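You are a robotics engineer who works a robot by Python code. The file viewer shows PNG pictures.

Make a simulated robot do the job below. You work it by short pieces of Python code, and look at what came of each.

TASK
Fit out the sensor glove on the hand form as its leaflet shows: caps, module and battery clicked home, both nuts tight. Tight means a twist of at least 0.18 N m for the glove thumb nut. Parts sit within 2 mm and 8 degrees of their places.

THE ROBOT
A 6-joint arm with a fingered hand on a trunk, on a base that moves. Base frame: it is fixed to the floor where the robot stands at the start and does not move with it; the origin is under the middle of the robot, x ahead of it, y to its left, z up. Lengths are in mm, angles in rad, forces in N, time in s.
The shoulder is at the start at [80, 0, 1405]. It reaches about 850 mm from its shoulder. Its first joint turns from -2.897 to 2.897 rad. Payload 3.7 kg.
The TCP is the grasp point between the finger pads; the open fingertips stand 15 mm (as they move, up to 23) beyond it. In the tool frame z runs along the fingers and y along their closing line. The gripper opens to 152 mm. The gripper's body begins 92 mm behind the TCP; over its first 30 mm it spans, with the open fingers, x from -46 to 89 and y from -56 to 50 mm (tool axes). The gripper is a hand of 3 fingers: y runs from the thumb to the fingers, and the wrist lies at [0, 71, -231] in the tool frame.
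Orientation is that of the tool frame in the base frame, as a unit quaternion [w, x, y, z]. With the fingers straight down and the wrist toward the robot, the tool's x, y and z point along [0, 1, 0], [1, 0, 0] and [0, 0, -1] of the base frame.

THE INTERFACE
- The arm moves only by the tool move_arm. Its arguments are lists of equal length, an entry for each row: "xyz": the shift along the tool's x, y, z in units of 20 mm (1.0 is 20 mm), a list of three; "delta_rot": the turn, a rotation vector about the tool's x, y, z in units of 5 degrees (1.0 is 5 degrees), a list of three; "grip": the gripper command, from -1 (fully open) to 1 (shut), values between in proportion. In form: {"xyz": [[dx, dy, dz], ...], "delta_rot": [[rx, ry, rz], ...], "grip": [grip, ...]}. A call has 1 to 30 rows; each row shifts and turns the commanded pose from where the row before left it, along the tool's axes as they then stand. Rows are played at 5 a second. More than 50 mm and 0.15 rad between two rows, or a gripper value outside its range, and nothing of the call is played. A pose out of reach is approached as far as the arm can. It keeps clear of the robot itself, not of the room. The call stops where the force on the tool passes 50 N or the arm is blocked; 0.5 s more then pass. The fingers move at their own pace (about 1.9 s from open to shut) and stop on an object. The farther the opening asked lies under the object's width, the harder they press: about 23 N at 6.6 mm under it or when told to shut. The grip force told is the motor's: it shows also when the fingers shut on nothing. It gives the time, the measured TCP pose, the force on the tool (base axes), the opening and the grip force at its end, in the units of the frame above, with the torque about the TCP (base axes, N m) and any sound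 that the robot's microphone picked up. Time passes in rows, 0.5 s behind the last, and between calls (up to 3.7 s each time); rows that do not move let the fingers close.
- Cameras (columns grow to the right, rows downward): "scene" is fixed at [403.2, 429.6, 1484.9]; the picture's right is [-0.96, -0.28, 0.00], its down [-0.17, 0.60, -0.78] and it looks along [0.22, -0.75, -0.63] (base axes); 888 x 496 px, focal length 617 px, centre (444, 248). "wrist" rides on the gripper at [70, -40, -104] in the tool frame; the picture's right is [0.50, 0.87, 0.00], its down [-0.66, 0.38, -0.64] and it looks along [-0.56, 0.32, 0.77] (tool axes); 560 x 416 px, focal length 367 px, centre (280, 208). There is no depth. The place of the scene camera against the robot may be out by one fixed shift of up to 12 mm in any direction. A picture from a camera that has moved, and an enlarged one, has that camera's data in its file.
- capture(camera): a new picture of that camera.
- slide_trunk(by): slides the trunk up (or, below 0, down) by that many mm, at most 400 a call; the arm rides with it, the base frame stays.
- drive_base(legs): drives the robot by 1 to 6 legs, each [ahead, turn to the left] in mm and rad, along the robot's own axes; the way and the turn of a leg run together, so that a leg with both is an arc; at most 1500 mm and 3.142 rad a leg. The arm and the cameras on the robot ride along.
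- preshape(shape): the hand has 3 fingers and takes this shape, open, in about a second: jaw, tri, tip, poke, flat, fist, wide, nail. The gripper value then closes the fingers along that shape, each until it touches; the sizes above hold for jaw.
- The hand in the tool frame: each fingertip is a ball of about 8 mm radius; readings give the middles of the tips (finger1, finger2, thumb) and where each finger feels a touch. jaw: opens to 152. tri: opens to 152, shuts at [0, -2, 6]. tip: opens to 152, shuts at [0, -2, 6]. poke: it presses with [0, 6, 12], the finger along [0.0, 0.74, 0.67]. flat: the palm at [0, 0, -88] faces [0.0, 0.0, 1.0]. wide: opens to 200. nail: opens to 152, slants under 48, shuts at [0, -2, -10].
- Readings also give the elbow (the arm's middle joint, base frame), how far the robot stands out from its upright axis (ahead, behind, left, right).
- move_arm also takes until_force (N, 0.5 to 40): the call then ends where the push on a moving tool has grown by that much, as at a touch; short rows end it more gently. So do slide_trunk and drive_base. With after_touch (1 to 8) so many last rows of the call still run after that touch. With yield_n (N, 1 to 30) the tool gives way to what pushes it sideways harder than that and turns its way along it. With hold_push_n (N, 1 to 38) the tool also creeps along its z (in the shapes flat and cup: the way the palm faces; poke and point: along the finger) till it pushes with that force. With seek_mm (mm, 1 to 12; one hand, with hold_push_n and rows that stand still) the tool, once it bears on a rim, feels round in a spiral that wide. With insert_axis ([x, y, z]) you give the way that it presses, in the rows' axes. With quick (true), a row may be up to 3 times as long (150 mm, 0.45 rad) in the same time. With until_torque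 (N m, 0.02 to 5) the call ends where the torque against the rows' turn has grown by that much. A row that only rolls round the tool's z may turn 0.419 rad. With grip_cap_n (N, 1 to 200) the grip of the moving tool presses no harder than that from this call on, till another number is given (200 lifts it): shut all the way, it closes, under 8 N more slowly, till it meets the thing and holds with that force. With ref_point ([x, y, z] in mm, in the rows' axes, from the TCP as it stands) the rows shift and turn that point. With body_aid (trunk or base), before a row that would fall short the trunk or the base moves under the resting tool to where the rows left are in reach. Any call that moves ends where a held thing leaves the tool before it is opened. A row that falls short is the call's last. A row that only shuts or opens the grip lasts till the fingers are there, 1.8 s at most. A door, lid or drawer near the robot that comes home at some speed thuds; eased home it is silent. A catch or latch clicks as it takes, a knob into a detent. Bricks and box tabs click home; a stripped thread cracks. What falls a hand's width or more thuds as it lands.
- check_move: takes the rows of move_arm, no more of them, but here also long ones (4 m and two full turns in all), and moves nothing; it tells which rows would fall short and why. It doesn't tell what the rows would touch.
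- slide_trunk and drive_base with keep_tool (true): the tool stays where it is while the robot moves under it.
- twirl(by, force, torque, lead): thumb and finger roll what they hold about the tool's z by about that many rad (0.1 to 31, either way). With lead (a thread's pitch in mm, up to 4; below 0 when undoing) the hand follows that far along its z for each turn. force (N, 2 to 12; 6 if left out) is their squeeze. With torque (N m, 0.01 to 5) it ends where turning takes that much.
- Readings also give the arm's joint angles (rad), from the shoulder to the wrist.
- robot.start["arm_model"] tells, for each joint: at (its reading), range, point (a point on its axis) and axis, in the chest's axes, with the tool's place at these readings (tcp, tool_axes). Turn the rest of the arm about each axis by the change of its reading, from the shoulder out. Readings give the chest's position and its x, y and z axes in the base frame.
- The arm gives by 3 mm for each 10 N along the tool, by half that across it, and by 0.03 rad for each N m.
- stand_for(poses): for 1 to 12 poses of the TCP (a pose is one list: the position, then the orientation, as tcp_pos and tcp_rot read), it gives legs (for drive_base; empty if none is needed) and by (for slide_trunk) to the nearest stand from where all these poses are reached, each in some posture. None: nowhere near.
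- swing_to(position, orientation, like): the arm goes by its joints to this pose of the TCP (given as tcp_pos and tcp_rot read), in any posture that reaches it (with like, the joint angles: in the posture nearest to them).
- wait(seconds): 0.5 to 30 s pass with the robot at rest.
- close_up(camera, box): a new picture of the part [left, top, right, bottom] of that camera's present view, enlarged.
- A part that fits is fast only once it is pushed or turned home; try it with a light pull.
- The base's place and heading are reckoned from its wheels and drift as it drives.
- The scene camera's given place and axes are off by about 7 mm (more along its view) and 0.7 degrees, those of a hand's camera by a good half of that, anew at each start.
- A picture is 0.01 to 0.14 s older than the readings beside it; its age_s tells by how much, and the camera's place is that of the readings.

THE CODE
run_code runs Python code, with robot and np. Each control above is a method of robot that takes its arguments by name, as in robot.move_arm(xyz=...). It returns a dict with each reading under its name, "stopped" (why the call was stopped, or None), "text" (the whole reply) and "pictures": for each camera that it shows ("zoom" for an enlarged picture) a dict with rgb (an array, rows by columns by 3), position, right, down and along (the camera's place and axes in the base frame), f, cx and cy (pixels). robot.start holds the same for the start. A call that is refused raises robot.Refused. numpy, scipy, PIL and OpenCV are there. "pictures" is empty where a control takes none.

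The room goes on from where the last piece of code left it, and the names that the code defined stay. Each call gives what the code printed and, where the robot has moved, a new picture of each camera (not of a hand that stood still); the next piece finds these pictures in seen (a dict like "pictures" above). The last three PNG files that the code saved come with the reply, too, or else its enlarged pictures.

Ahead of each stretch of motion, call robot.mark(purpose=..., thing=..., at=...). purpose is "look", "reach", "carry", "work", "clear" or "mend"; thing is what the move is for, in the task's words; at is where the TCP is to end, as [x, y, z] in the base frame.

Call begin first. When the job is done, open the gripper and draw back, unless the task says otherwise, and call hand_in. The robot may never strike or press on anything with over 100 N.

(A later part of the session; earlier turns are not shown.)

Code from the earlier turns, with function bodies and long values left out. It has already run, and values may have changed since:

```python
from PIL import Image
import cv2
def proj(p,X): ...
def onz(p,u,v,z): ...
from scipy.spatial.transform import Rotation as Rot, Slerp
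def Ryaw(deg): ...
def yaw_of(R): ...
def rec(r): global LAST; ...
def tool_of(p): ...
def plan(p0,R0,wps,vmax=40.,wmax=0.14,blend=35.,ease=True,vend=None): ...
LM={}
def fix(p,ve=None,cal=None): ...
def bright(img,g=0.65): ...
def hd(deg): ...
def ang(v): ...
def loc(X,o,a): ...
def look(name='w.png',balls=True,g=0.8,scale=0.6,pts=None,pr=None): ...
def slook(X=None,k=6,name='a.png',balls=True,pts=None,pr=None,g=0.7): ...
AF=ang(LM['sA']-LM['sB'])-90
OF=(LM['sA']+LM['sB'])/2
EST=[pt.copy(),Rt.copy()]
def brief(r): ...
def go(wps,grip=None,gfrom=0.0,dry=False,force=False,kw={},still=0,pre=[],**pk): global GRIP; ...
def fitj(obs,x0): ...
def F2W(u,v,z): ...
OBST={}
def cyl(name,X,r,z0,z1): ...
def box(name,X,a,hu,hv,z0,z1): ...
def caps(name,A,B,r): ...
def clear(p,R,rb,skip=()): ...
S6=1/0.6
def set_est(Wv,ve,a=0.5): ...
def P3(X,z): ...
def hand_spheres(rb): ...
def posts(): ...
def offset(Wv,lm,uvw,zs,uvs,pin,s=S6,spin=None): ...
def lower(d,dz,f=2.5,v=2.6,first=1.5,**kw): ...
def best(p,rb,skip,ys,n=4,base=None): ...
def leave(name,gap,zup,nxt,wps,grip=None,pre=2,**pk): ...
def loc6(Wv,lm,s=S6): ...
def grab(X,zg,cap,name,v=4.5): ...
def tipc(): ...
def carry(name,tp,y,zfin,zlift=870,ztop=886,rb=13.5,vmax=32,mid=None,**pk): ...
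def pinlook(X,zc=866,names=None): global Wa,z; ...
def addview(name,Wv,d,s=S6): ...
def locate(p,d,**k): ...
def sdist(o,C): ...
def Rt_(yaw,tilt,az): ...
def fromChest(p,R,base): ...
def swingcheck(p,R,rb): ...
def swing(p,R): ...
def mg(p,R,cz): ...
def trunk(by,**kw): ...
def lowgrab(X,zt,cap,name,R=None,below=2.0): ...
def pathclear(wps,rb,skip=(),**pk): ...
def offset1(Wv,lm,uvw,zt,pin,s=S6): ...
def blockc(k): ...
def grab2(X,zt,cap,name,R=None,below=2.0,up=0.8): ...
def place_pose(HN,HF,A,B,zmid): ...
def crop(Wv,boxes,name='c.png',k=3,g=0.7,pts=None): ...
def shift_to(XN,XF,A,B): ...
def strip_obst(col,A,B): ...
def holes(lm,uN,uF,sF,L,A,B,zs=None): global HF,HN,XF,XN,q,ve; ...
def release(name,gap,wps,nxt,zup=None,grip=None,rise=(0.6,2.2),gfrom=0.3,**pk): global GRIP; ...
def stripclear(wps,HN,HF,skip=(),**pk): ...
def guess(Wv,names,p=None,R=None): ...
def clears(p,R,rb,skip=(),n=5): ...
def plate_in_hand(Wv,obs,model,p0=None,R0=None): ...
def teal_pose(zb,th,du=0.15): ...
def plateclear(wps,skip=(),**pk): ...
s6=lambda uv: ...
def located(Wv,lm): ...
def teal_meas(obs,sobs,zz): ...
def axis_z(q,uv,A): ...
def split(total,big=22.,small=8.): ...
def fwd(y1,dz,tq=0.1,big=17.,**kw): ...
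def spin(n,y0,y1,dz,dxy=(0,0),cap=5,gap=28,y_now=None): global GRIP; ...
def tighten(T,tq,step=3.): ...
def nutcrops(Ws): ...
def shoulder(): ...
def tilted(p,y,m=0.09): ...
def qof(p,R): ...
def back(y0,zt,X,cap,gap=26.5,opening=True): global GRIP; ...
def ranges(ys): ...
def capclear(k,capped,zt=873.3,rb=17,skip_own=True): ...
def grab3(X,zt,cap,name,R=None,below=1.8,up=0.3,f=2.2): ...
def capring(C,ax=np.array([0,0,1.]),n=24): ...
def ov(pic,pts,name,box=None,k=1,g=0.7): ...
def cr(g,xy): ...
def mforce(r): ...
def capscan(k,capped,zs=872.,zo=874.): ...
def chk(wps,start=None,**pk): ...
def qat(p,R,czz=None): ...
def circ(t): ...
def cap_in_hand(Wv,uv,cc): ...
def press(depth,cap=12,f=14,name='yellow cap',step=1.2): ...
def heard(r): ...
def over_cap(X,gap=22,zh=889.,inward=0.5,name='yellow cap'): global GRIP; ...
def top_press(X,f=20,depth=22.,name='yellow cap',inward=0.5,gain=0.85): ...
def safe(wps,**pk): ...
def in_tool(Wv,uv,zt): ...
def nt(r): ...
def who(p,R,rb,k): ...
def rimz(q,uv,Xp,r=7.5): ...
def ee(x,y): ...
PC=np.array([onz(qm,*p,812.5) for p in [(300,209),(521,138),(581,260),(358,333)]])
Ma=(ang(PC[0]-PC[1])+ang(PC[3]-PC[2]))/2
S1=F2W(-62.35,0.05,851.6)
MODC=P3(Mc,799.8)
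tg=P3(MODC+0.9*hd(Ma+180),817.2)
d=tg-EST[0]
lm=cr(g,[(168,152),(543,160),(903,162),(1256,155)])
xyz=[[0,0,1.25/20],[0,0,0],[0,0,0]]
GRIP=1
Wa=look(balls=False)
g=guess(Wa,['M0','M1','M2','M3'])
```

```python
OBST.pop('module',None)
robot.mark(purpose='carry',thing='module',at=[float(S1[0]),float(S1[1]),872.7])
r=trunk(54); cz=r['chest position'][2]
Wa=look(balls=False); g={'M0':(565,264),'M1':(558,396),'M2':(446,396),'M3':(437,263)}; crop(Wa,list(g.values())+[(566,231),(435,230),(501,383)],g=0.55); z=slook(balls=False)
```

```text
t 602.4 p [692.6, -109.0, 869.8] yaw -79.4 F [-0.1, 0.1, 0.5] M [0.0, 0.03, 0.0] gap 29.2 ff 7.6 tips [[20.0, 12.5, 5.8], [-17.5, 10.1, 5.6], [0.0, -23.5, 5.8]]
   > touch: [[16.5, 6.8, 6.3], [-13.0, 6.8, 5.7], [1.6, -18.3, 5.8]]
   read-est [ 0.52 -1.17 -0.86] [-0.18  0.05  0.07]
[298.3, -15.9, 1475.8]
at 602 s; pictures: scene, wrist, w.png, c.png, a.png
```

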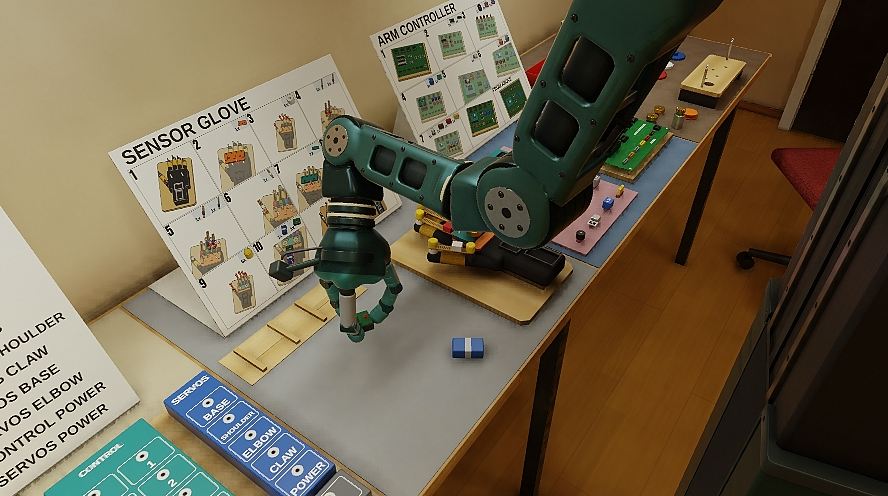

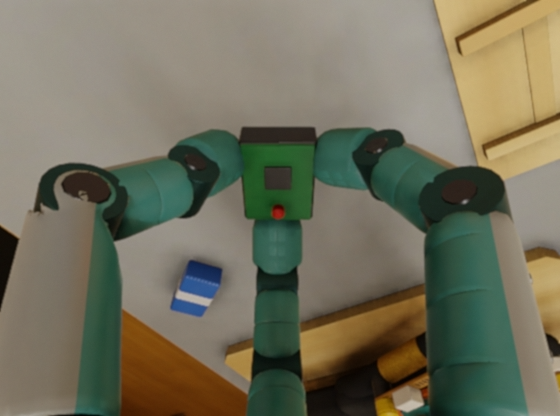

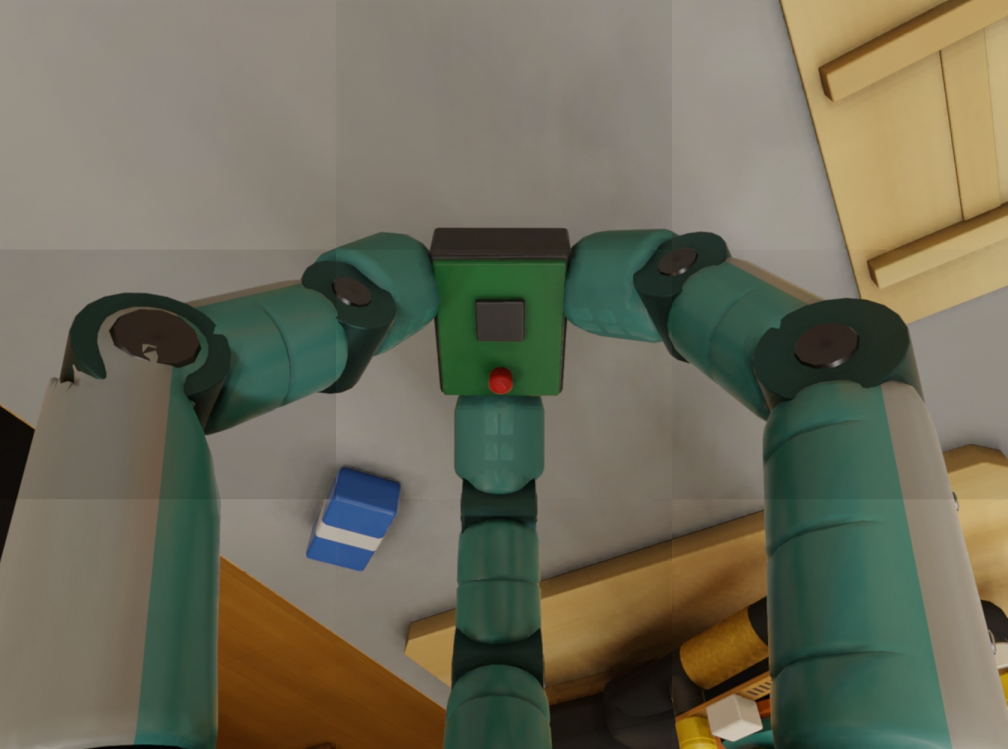

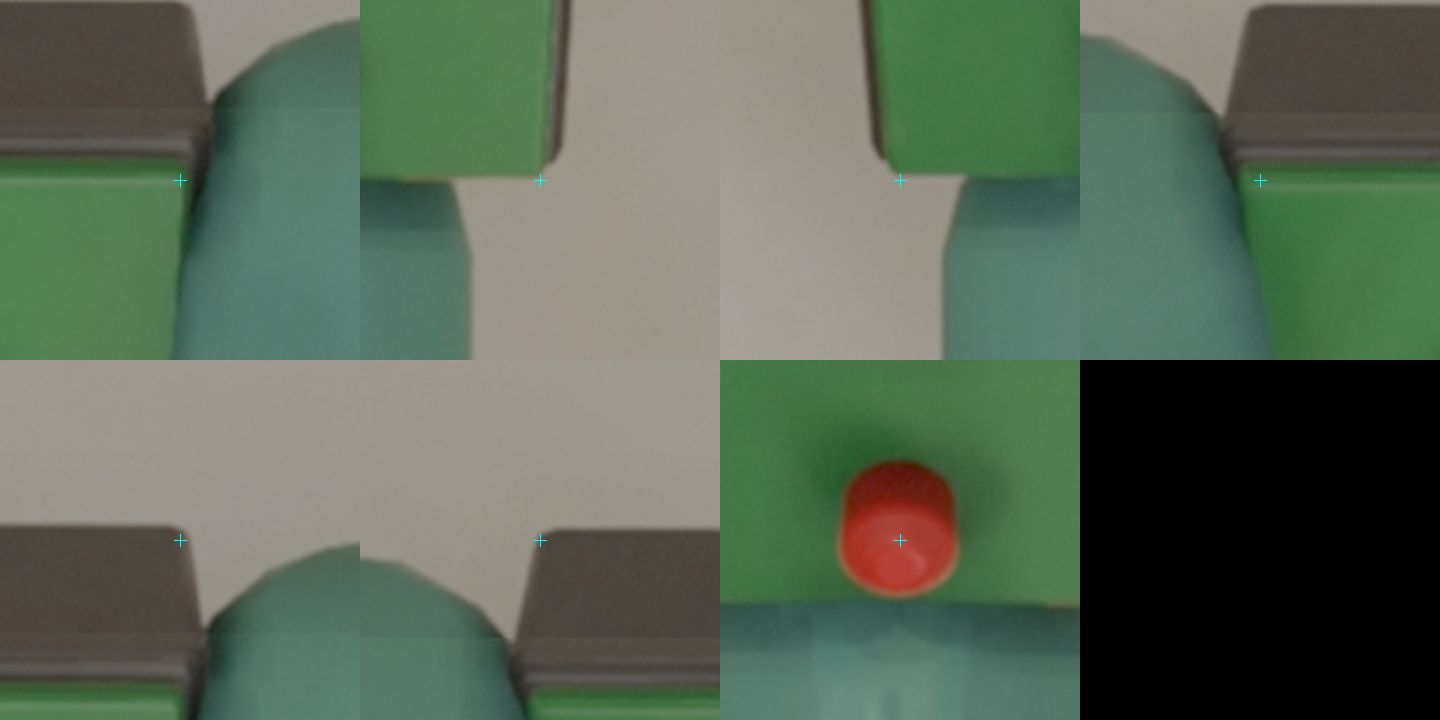

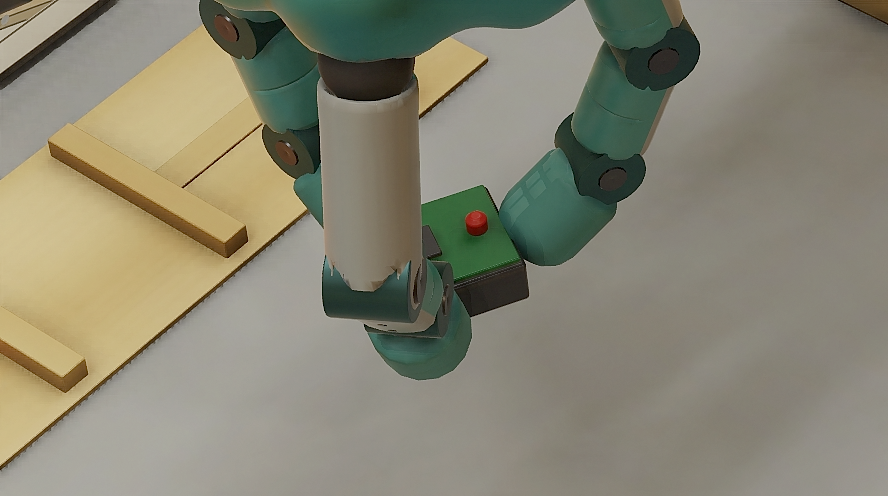

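```python
from scipy.optimize import least_squares
def part_in_tool(Wv,model,uvs,p0,R0,wt=(0.0,0.0,0.3,0.5,0.5,0.0)):
    """pose of a part in the tool frame; weak priors on z (per mm) and tilt (per deg)"""
    q=fix(Wv); t,Rm=tool_of(Wv); model=np.array(model,float)
    def f(v):
        Rp=Rot.from_rotvec(np.radians(v[3:])).as_matrix()@R0; P=(model@Rp.T+p0+v[:3])@Rm.T+t
        return np.r_[np.concatenate([(np.array(proj(q,x))-s6(u))*0.6 for x,u in zip(P,uvs)]),np.array(wt)*v]
    s=least_squares(f,np.zeros(6)); print('res',np.round(s.fun[:-6],1),'dv',np.round(s.x,2))
    return p0+s.x[:3],Rot.from_rotvec(np.radians(s.x[3:])).as_matrix()@R0
def Rz_(a): c,s=np.cos(np.radians(a)),np.sin(np.radians(a)); return np.array([[c,-s,0],[s,c,0],[0,0,1]])
MM=[(16.8,-12.9,12.7),(-16.8,-12.9,12.7),(-16.8,12.9,12.7),(16.8,12.9,12.7),(17.75,-13.85,0),(17.75,13.85,0)]
print([np.round(loc(P,MODC,Ma),1) for P in PC])
uvM=[(566.6,263.6),(558.8,395.6),(444,394.8),(433.6,264),(567.8,228.2),(434.6,228)]
R0t=Ryaw(Ma+240).T@Rz_(Ma); p0t=np.array([0,0,17.0])
pM_,RM_=part_in_tool(Wa,MM,uvM,p0t,R0t); print(pM_)
def tool_for(Pw,Rw,pp,Rp): R=Rw@Rp.T; return Pw-R@pp,R
RS1=Rz_(AF-90); pT_,RT_=tool_for(P3(S1,855.5),RS1,pM_,RM_); print(pT_,yaw_of(RT_),RT_[:,2])
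```

```text
[array([ 16.9, -12.9, 812.5]), array([-16.7, -12.9, 812.5]), array([-16.8,  12.9, 812.5]), array([ 16.5,  12.9, 812.5])]
res [ 0.4  0.1 -0.  -0.5  0.1 -0.1 -0.3 -0.5  0.3  0.4 -0.5  0.5] dv [ 2.74 -0.38 -0.91 -0.82 -0.1  -0.59]
[ 2.74 -0.38 16.09]
[ 525.07 -348.61  871.57] 130.23379355839302 [ 0.01 -0.01 -1.  ]
at 602 s; pictures: none, as the robot has not moved
```

```python
Hs=P3(pT_,884)
wps=[(P3([660,-160,0],890),243),(P3([560,-285,0],902),165),(P3(pT_,899),RT_),(Hs,RT_)]
P_=plan(EST[0],EST[1],wps,vmax=36,wmax=0.13); print(len(P_),[mg(p,R,cz) for p,R in P_]); print([clear(p,R,22.5,())[0] for p,R in P_])
if safe(wps):
    r=go(wps,vmax=36,wmax=0.13)
    KS=['K1','K2','K3','K4']; Wa=look(balls=False,g=0.6,pts=[LM[k] for k in KS]); z=slook(balls=False,X=P3(S1,862),g=0.55,pts=[LM[k] for k in KS]); g=guess(Wa,KS+['sA','sB','q1','q2','q3','q4','tB','tT','J1','J2','J3','bd1']); print(g)
```

```text
23 [0.1, 0.12, 0.15, 0.18, 0.22, 0.26, 0.3, 0.34, 0.38, 0.43, 0.48, 0.52, 0.57, 0.62, 0.67, 0.72, 0.76, 0.66, 0.56, 0.45, 0.33, 0.27, 0.28]
[99.3, 94.5, 89.3, 85.0, 81.9, 79.2, 76.1, 70.6, 59.6, 52.4, 45.4, 37.9, 29.2, 24.1, 24.8, 22.6, 15.7, 15.2, 14.7, 17.4, 24.4, 18.9, 11.2]
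rows 23 min margin 0.10 at 0 max jump 0.12 q_end [ 1.1  -0.04  0.    1.67  0.27 -0.96  2.72]
t 607.5 p [525.9, -350.9, 883.6] yaw 130.3 F [-0.7, -0.7, -0.9] M [-0.05, -0.04, -0.03] gap 29.1 ff 8.3 tips [[20.0, 12.5, 5.8], [-18.5, 10.5, 6.0], [0.0, -23.5, 5.8]]
   > touch: [[17.0, 6.3, 6.3], [-12.4, 6.9, 6.7], [3.0, -18.2, 6.0]]
   read-est [ 1.67 -1.53 -0.35] [ 0.07 -0.15  0.15]
{'K1': (425, 193), 'K2': (439, 350), 'K3': (573, 351), 'K4': (587, 192), 'sA': (251, 405), 'sB': (182, 199), 'q1': (191, 413), 'q2': (160, 339), 'q3': (121, 251), 'q4': (74, 142), 'tB': (341, 488), 'tT': (175, 543), 'J1': (631, 216), 'J2': (610, 338), 'J3': (829, 338), 'bd1': (704, 448)}
at 608 s; pictures: scene, wrist, w.png, a.png
```

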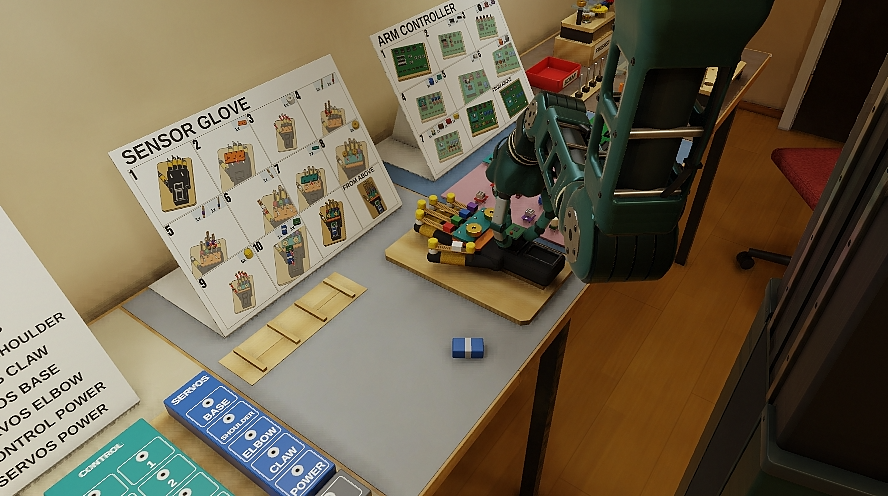

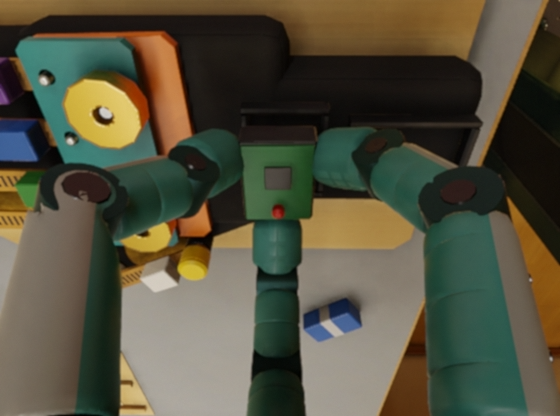

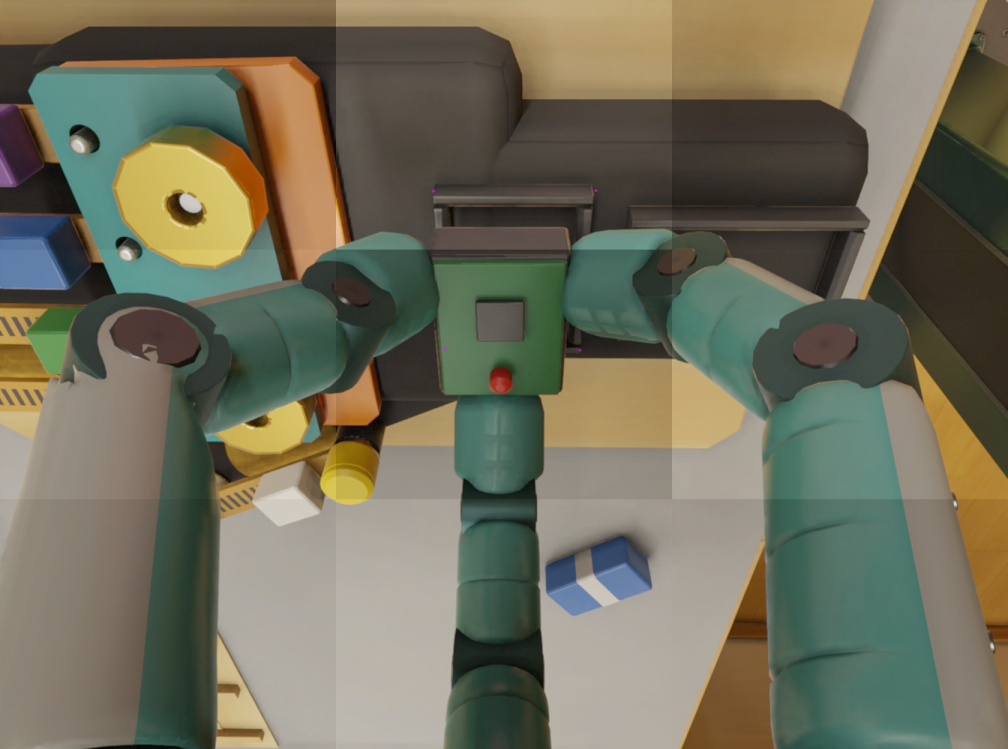

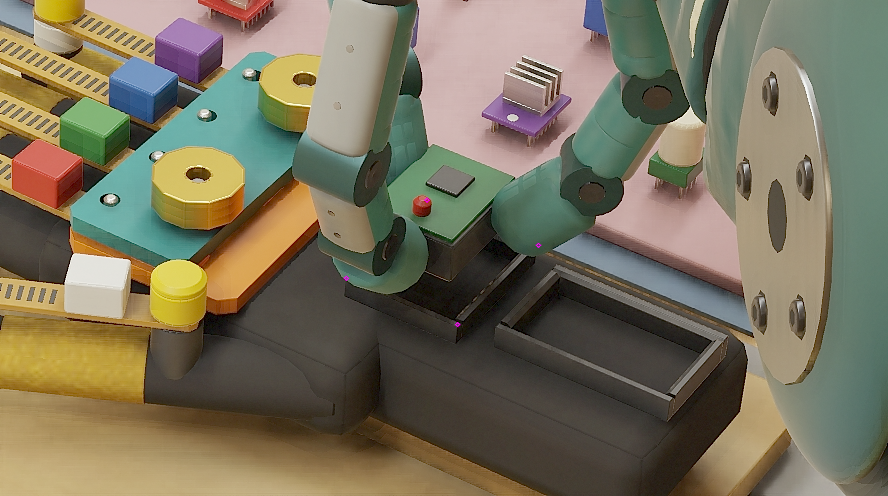

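```python
g={'K1':(434,193),'K4':(594,193),'K3':(580,350),'sB':(189,202),'q4':(81,143),'q3':(127,253),'tB':(346,487),'J1':(630,215),'J4':(868,216)}; crop(Wa,list(g.values())+[(566,264),(558,396),(567,229)],g=0.5)
ov(fix(z),[LM[k] for k in KS],'d.png',box=(330,130,580,350),k=4,g=0.5); Wsock2=Wa; zsock2=z
```

```text
at 608 s; pictures: c.png, d.png
```

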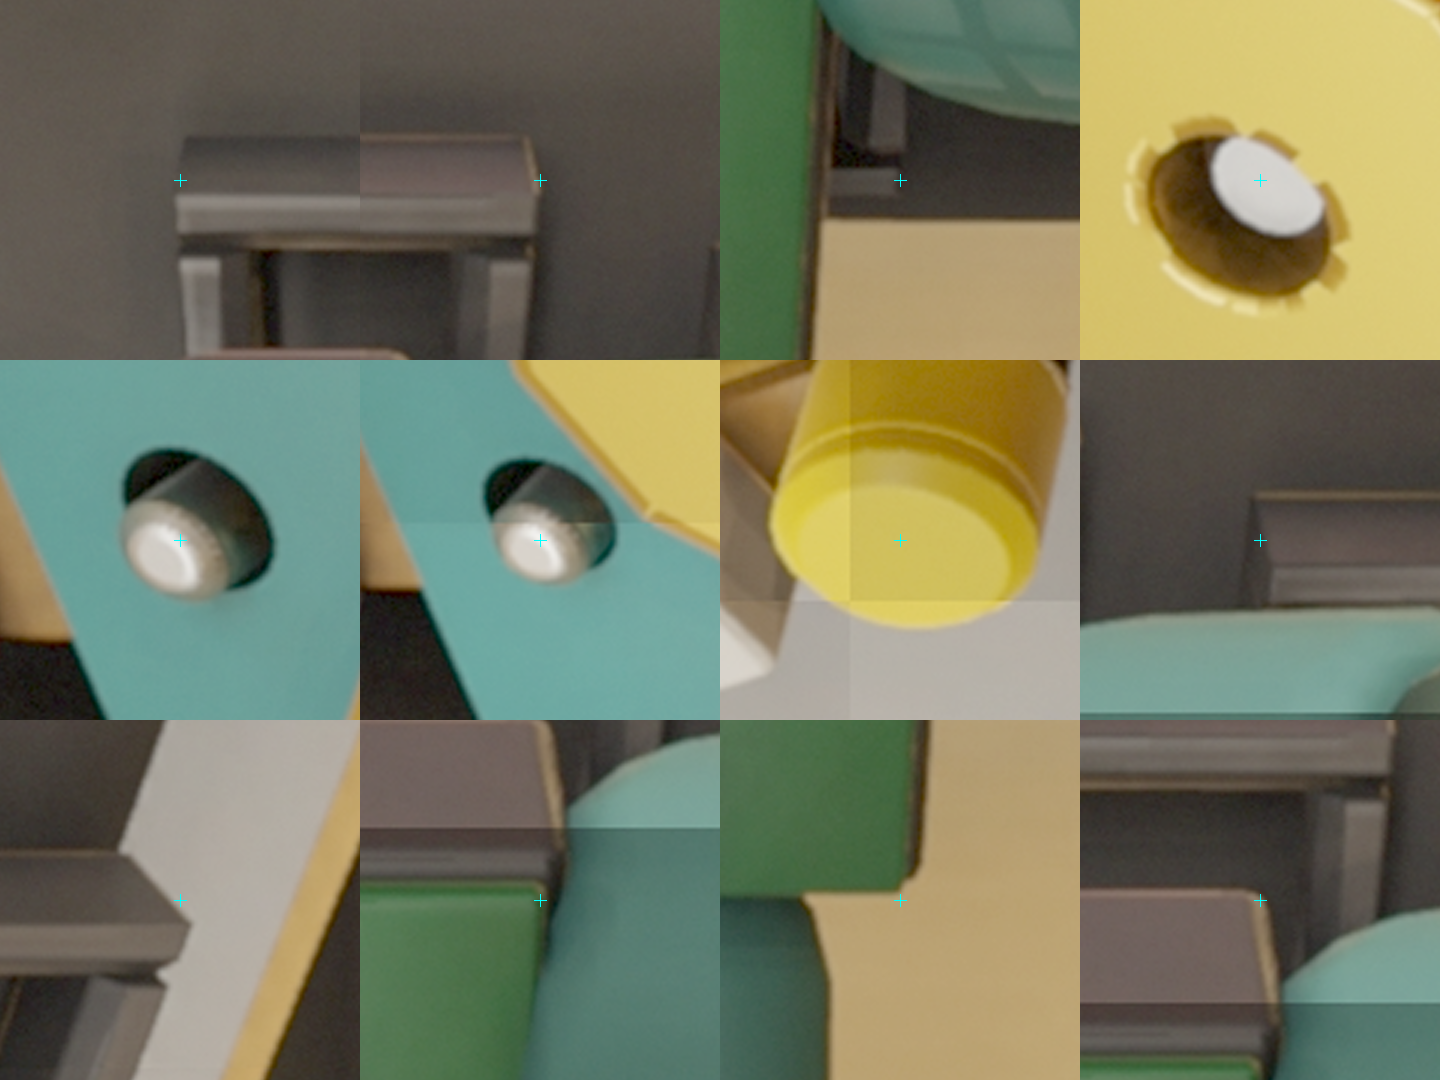

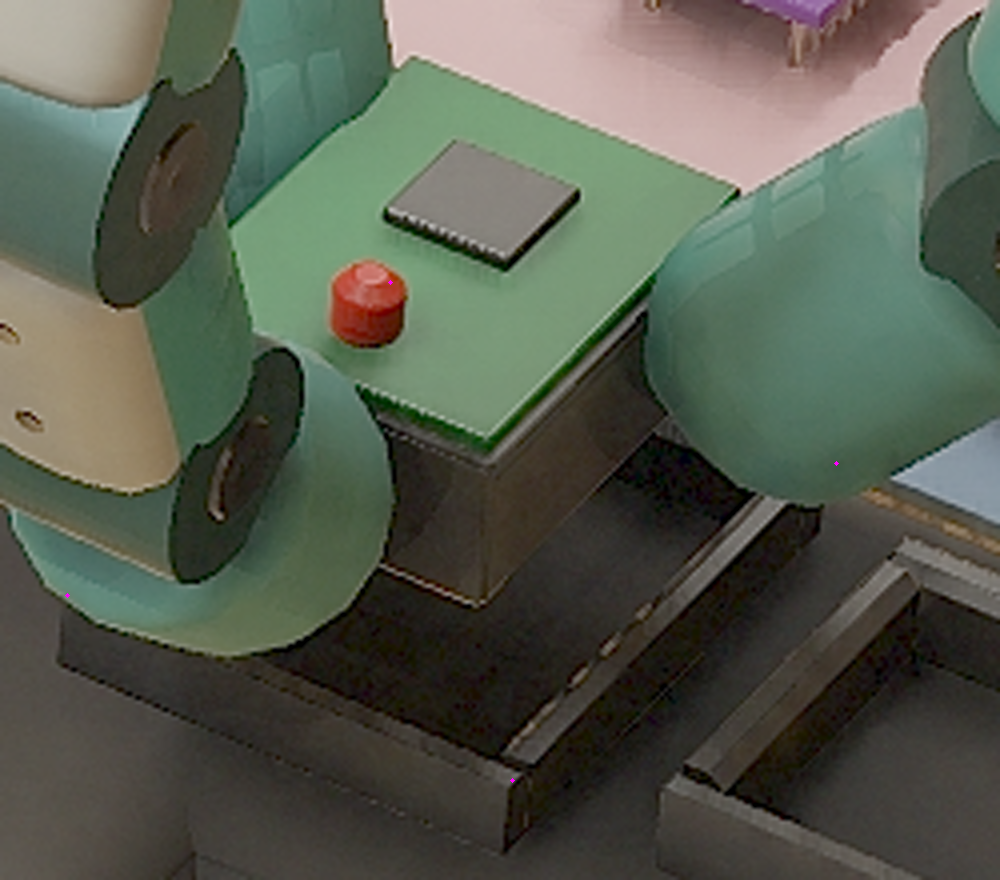

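```python
lm=cr(g,[(176,197),(539,196),(897,194),(1268,187),(166,558),(535,551),(902,556),(None,None),(None,None)]); ve=loc6(Wa,lm); q=fix(Wa,ve); qs2=q
for k in ('K1','K4','K3'): print(k,np.round(loc(onz(q,*s6(lm[k]),857.3),OF,AF),2),np.round(loc(LM[k],OF,AF),2))
print('J1',loc(onz(q,*s6((632.2,220.6)),857.3),OF,AF),'J4',loc(onz(q,*s6((870,221)),857.3),OF,AF))
zf=fix(z)
def sc(x,y,box=(330,130),k=4): return np.array([box[0]+(x+0.5)/k,box[1]+(y+0.5)/k])
o_=np.array(proj(zf,LM['K3']))-sc(511,785); print(o_)
def fit2(obs,P0,R0,wt=(0,0,0,0.3,0.3,0)):
    def f(v):
        Rp=Rot.from_rotvec(np.radians(v[3:])).as_matrix()@R0
        return np.r_[np.concatenate([(np.array(proj(c,Rp@np.array(m,float)+P0+v[:3]))-uv)*w for c,m,uv,w in obs]),np.array(wt)*v]
    s=least_squares(f,np.zeros(6)); print('res',np.round(s.fun[:-6],1),'dv',np.round(s.x,2))
    return P0+s.x[:3],Rot.from_rotvec(np.radians(s.x[3:])).as_matrix()@R0
uvM=[(566.8,263.6),(558.6,394.4),(444,394.2),(433.6,264),(567.6,227.2),(434.6,227.4)]
obs=[(q,m,s6(u),0.6) for m,u in zip(MM,uvM)]
obs+=[(zf,MM[3],sc(414,57)+o_,1),(zf,MM[0],sc(738,189)+o_,1),(zf,MM[1],sc(488,437)+o_,1),(zf,(-17.5,-13.6,0),sc(484,606)+o_,0.7)]
Pw,Rw=fit2(obs,EST[0]+EST[1]@pM_,EST[1]@RM_)
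print(loc(Pw,OF,AF),ang(Rw[:,0])-AF,Rw[:,2]); pM2=(Pw-EST[0])@EST[1]; RM2=EST[1].T@Rw; print(pM2)
```

```text
locate worst px 1.6
tool [ 527.24 -350.38  883.24] yaw 130.42 [ 0.27 -0.1 ] | est was [-1.5   1.15  0.62] 130.29 [ 0.52 -0.66]
K1 [-45.06 -21.12 857.3 ] [-44.85 -21.08 857.28]
K4 [-79.67 -21.18 857.3 ] [-79.85 -21.39 857.31]
K3 [-79.61  21.56 857.3 ] [-79.47  21.45 857.69]
J1 [-88.63 -15.46 857.3 ] J4 [-141.   -15.4  857.3]
[-0.14 -1.73]
res [ 0.2  0.1 -0.1 -0.  -0.1 -0.3 -0.6 -0.6  0.5  0.8 -0.8  0.4 -0.6  0.2  1.4  0.2  0.8  0.9 -0.5 -0.9] dv [-0.07 -0.18  0.04 -0.26  0.3   0.02]
[-59.77  -1.03 867.19] -89.86259029571653 [ 0.01 -0.    1.  ]
[ 2.91 -0.47 16.05]
at 608 s; pictures: none, as the robot has not moved
```

```python
pM_,RM_=pM2,RM2
d=F2W(-62.35,0.2,860.2)-Pw; print(d)
r=go([(EST[0]+d*[0.88,0.88,0.5],EST[1]),(EST[0]+d*[0.88,0.88,1],EST[1])],vmax=3.5,blend=1)
Wa=look(balls=False,g=0.6); z=slook(balls=False,X=P3(S1,862),g=0.55); g=guess(Wa,['K1','K4','K3','sB','q4','q3','tB']); crop(Wa,list(g.values())+[(567,229)],g=0.5)
ov(fix(z),[LM[k] for k in KS],'d.png',box=(330,130,580,350),k=4,g=0.5);
```

```text
[-2.03  2.01 -6.99]
rows 4 min margin 0.28 at 0 max jump 0.01 q_end [ 1.1  -0.03  0.    1.63  0.28 -0.94  2.71]
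t 608.8 p [525.2, -347.8, 876.5] yaw 130.5 F [0.4, -0.5, -0.1] M [-0.03, 0.01, 0.02] gap 29.3 ff 8.7 tips [[20.0, 12.5, 5.8], [-18.5, 10.5, 6.0], [0.0, -23.5, 5.8]]
   > touch: [[16.9, 7.0, 5.9], [-11.8, 7.3, 6.0], [3.1, -17.8, 6.6]]
   read-est [-0.02  0.46  0.04] [-0.21 -0.23  0.1 ]
at 609 s; pictures: scene, wrist, a.png, c.png, d.png
```

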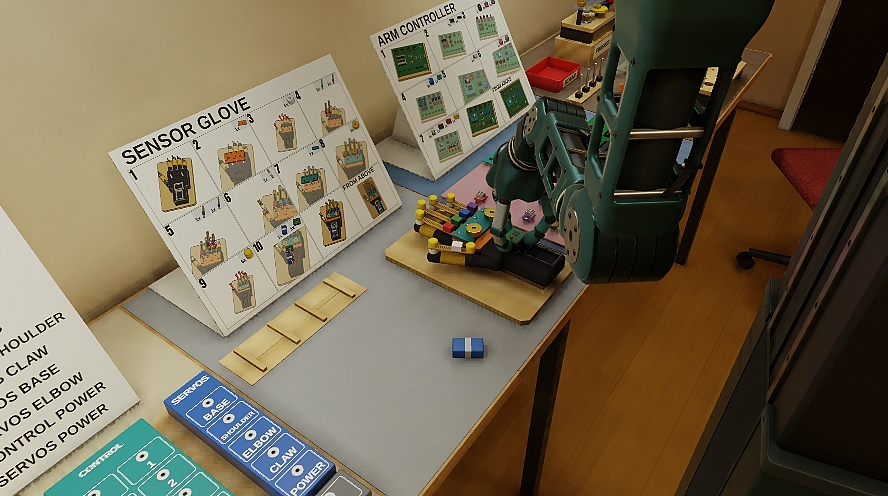

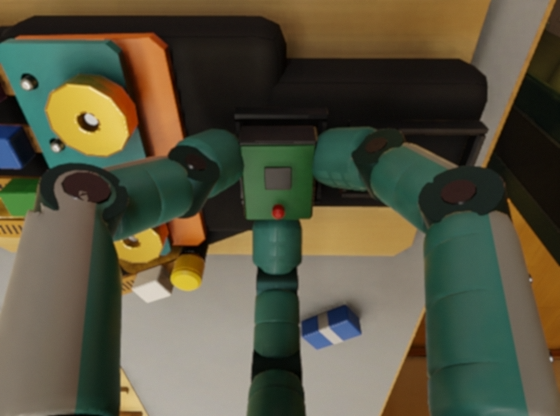

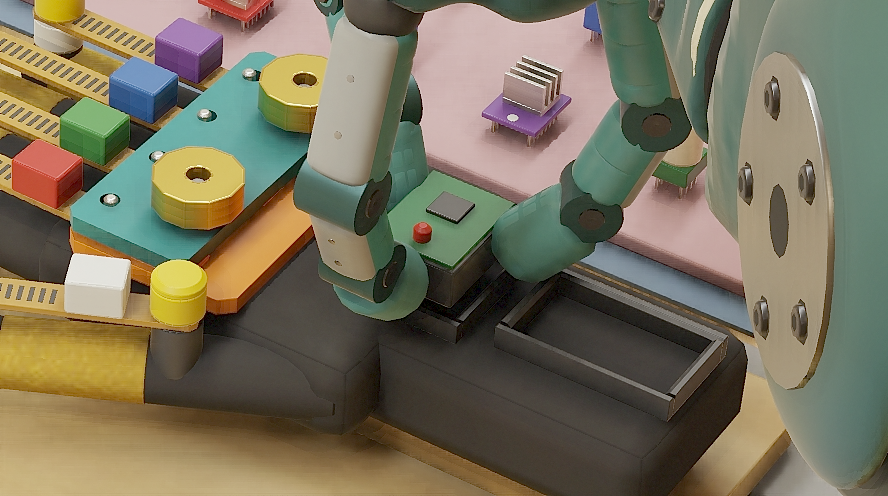

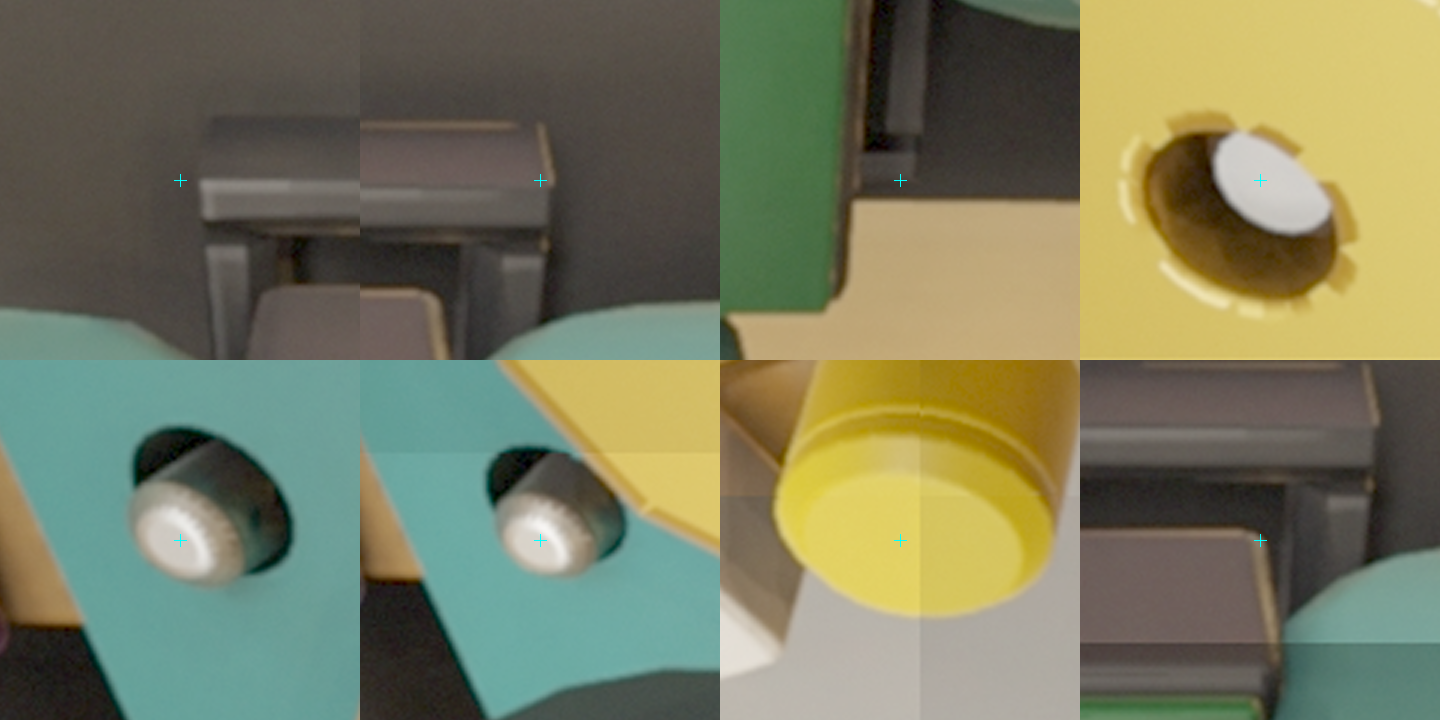

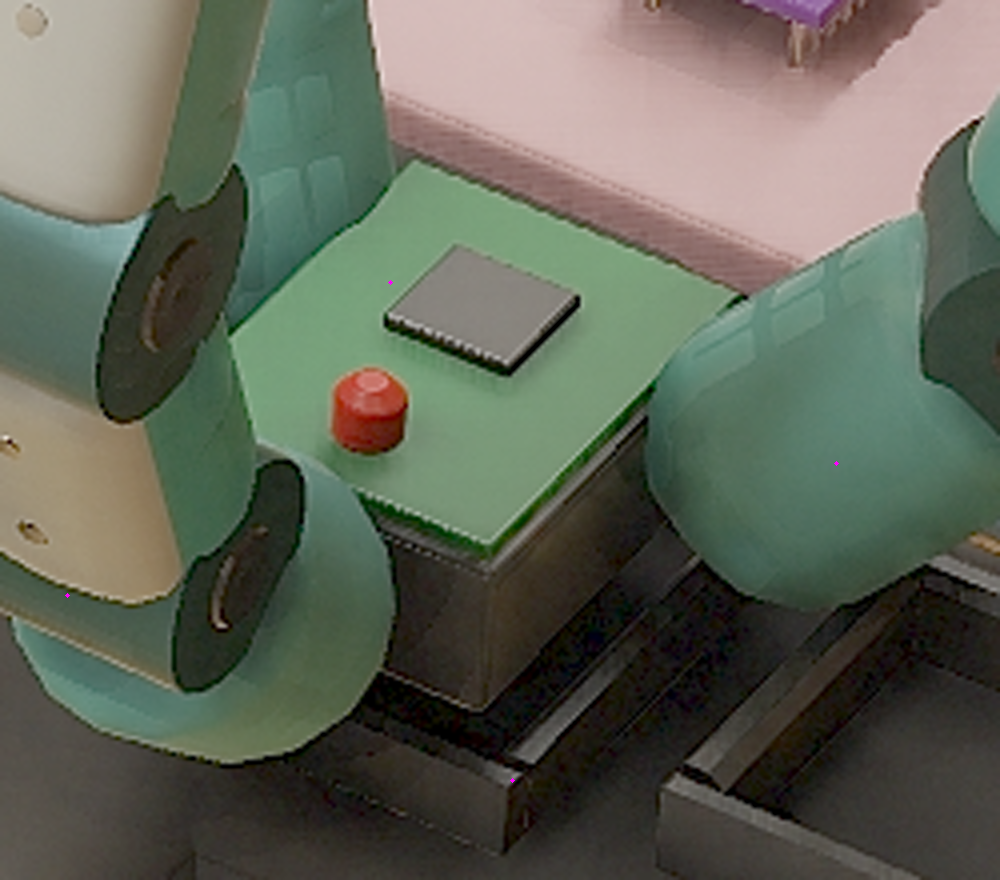

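```python
lm=cr(g,[(201,179),(554,186),(914,179),(1272,184),(174,541),(539,541),(912,543)]); ve=loc6(Wa,lm); q=fix(Wa,ve); zf=fix(z)
obs=[(q,m,s6(u),0.6) for m,u in zip(MM,uvM)]
obs+=[(zf,MM[3],sc(414,161)+o_,1),(zf,MM[0],sc(739,294)+o_,1),(zf,MM[1],sc(490,545)+o_,1),(zf,(-17.5,-13.6,0),sc(485,713)+o_,0.7)]
Pw,Rw=fit2(obs,EST[0]+EST[1]@pM_,EST[1]@RM_)
print(loc(Pw,OF,AF),ang(Rw[:,0])-AF,Rw[:,2])
```

```text
locate worst px 1.7
tool [ 526.24 -348.59  875.59] yaw 130.51 [ 0.3  -0.02] | est was [-0.79  0.03  0.66] 130.36 [ 0.42 -0.4 ]
res [ 0.2  0.2 -0.1 -0.  -0.2 -0.3 -0.8 -0.5  0.5  0.7 -1.   0.4 -0.3  0.4  1.3  0.3  0.8  0.8 -0.3 -1.1] dv [-0.02 -0.15  0.15 -0.25 -0.03  0.01]
[-61.29   0.23 859.69] -89.77196741165965 [0.01 0.   1.  ]
at 609 s; pictures: none, as the robot has not moved
```

```python
z0=EST[0][2]
r=lower(-1.0*hd(AF),7.0,f=3.0,v=1.5,first=0.4); print('down',z0-EST[0][2],r['stopped'])
Wa=look(balls=False,g=0.6); z=slook(balls=False,X=P3(S1,862),g=0.55); g=guess(Wa,['K1','K4','K3','sB','q4','q3','tB']); crop(Wa,list(g.values())+[(567,229)],g=0.5)
ov(fix(z),[LM[k] for k in KS],'d.png',box=(330,130,580,350),k=4,g=0.5);
```

```text
rows 6 min margin 0.30 at 0 max jump 0.01 q_end [ 1.1  -0.03  0.    1.6   0.29 -0.92  2.7 ]
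t 610.3 p [523.4, -348.7, 873.5] yaw 130.5 F [0.6, 0.2, 0.3] M [-0.01, -0.02, 0.0] gap 29.5 ff 8.1 tips [[20.1, 10.5, 6.3], [-17.3, 11.0, 5.2], [0.0, -23.5, 5.8]]
   > touch: [[17.1, 6.9, 5.7], [-13.2, 7.2, 4.8], [3.6, -17.6, 6.3]]
   > stopped in row 5: the force on the tool changed by as much as was asked; the commanded pose now lies on the row's line, as far along as the tool got
   read-est [-1.49  0.06  0.  ] [-0.4  -0.3  -0.02]
down 2.353567618346915 stopped in row 5: the force on the tool changed by as much as was asked; the commanded pose now lies on the row's line, as far along as the tool got
at 610 s; pictures: scene, wrist, a.png, c.png, d.png
```

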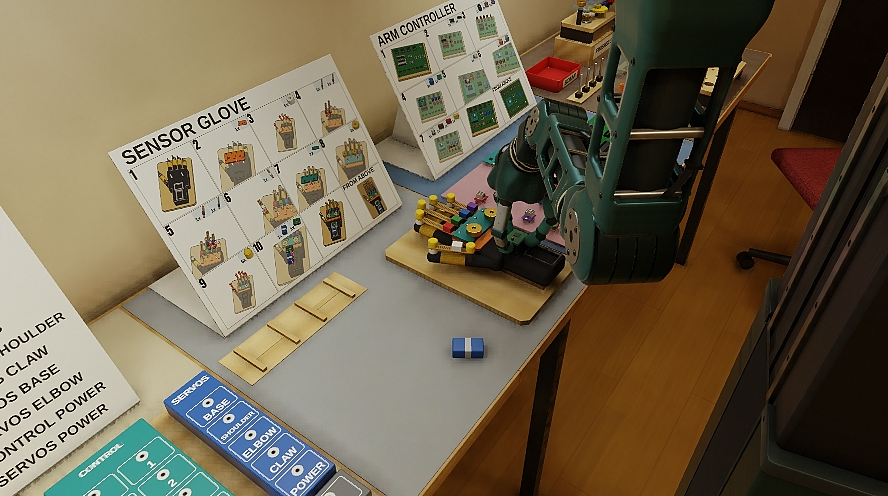

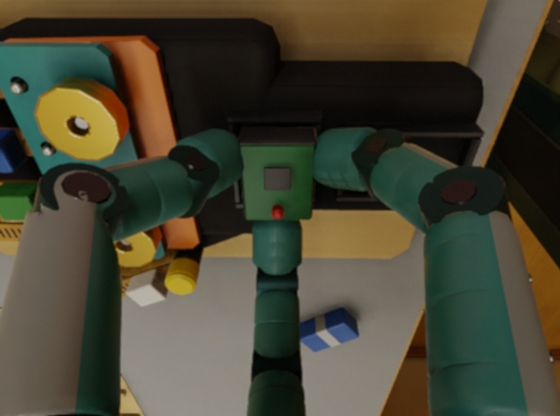

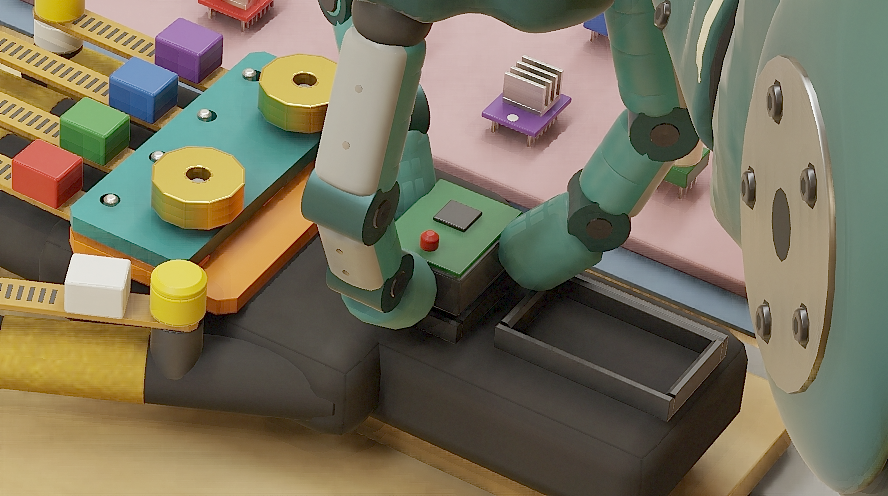

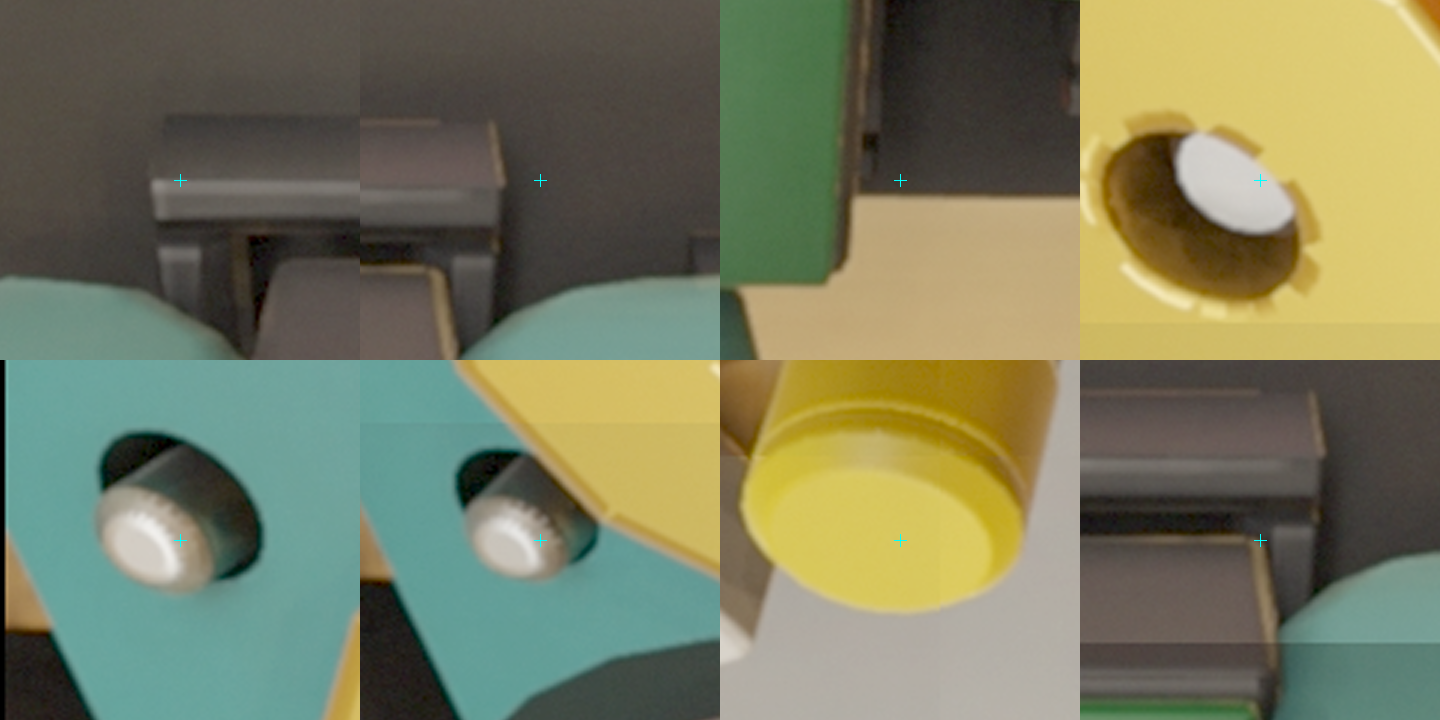

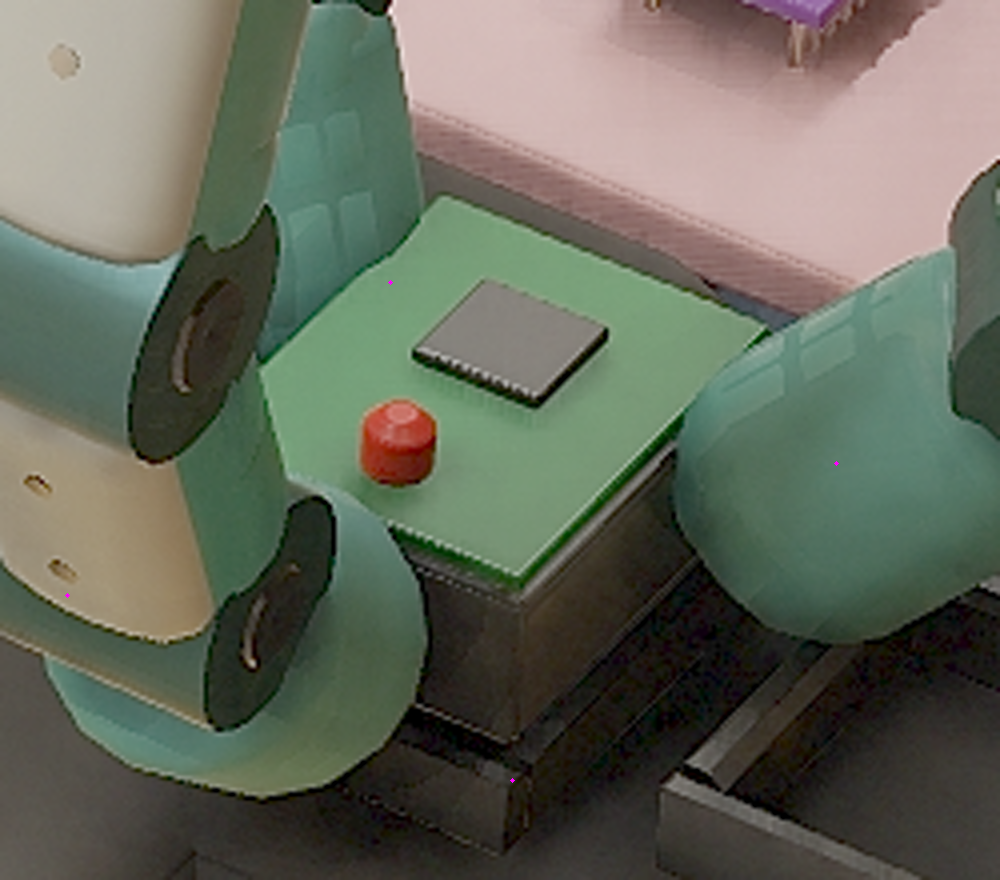

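```python
Wa=look('w.png',balls=False,scale=0.6)
z=slook(F2W(-62,0,860),k=6,balls=False)
print(z['rgb'].shape, Wa['rgb'].shape, S6)
```

```text
(496, 888, 3) (1248, 1680, 3) 1.6666666666666667
at 610 s; pictures: w.png, a.png
```

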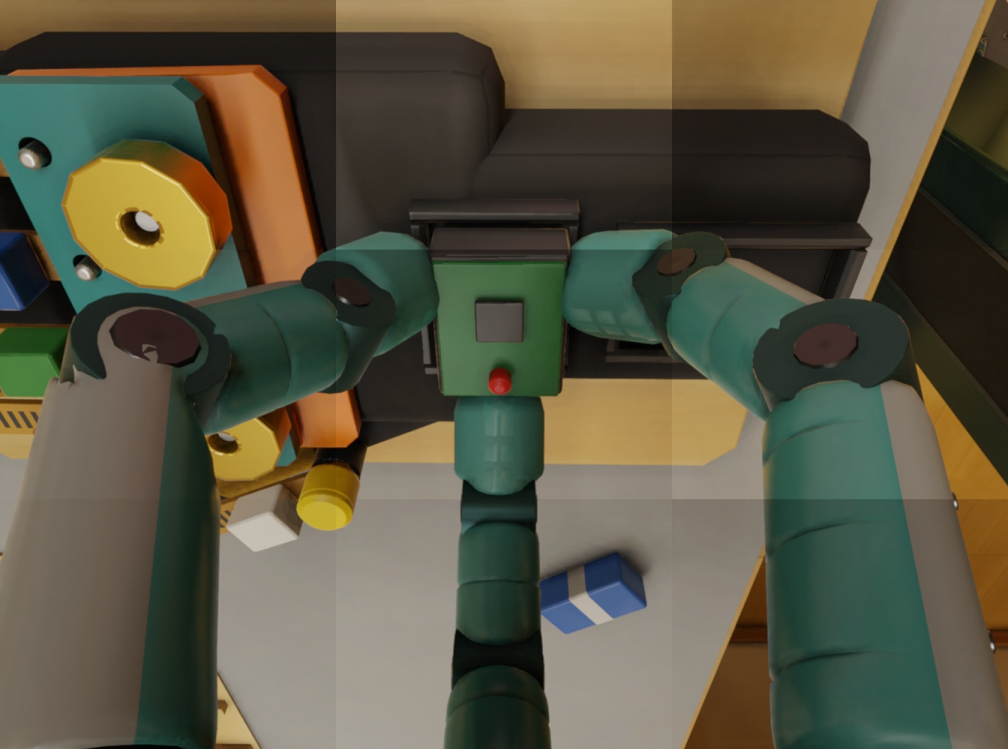

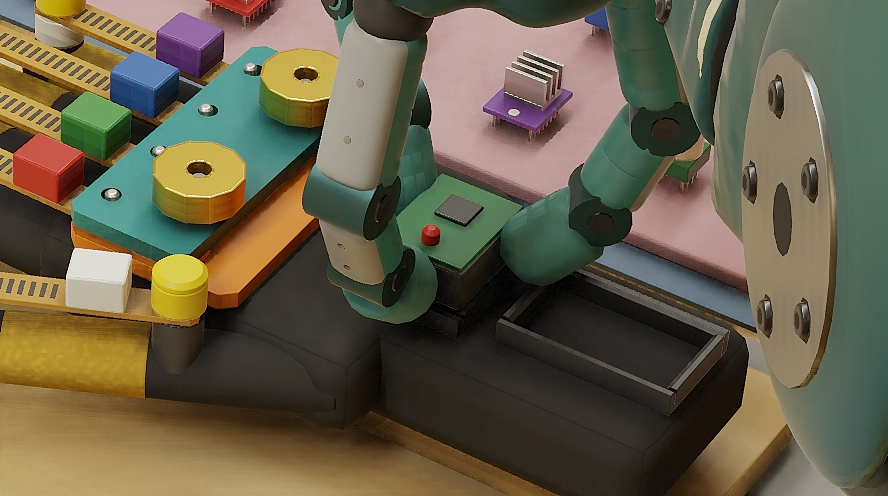

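```python
g=guess(Wa,['K1','K4','K3','sB','q4','q3','tB']); print(g)
crop(Wa,list(g.values()),g=0.5)
print({k:np.round(loc(LM[k],OF,AF),2) for k in ['K1','K2','K3','K4']})
o=cv2.resize(bright(Wa['rgb'],0.5)[300:720,640:1030],None,fx=2.5,fy=2.5,interpolation=cv2.INTER_CUBIC); Image.fromarray(o).save('b.png')
ov(z,[], 'd.png', box=(330,130,590,360),k=4,g=0.5);
```

```text
{'K1': (415, 212), 'K4': (587, 211), 'K3': (572, 375), 'sB': (152, 221), 'q4': (35, 159), 'q3': (90, 273), 'tB': (328, 516)}
{'K1': array([-44.85, -21.08, 857.28]), 'K2': array([-44.98,  21.6 , 857.34]), 'K3': array([-79.47,  21.45, 857.69]), 'K4': array([-79.85, -21.39, 857.31])}
at 610 s; pictures: c.png, b.png, d.png
```

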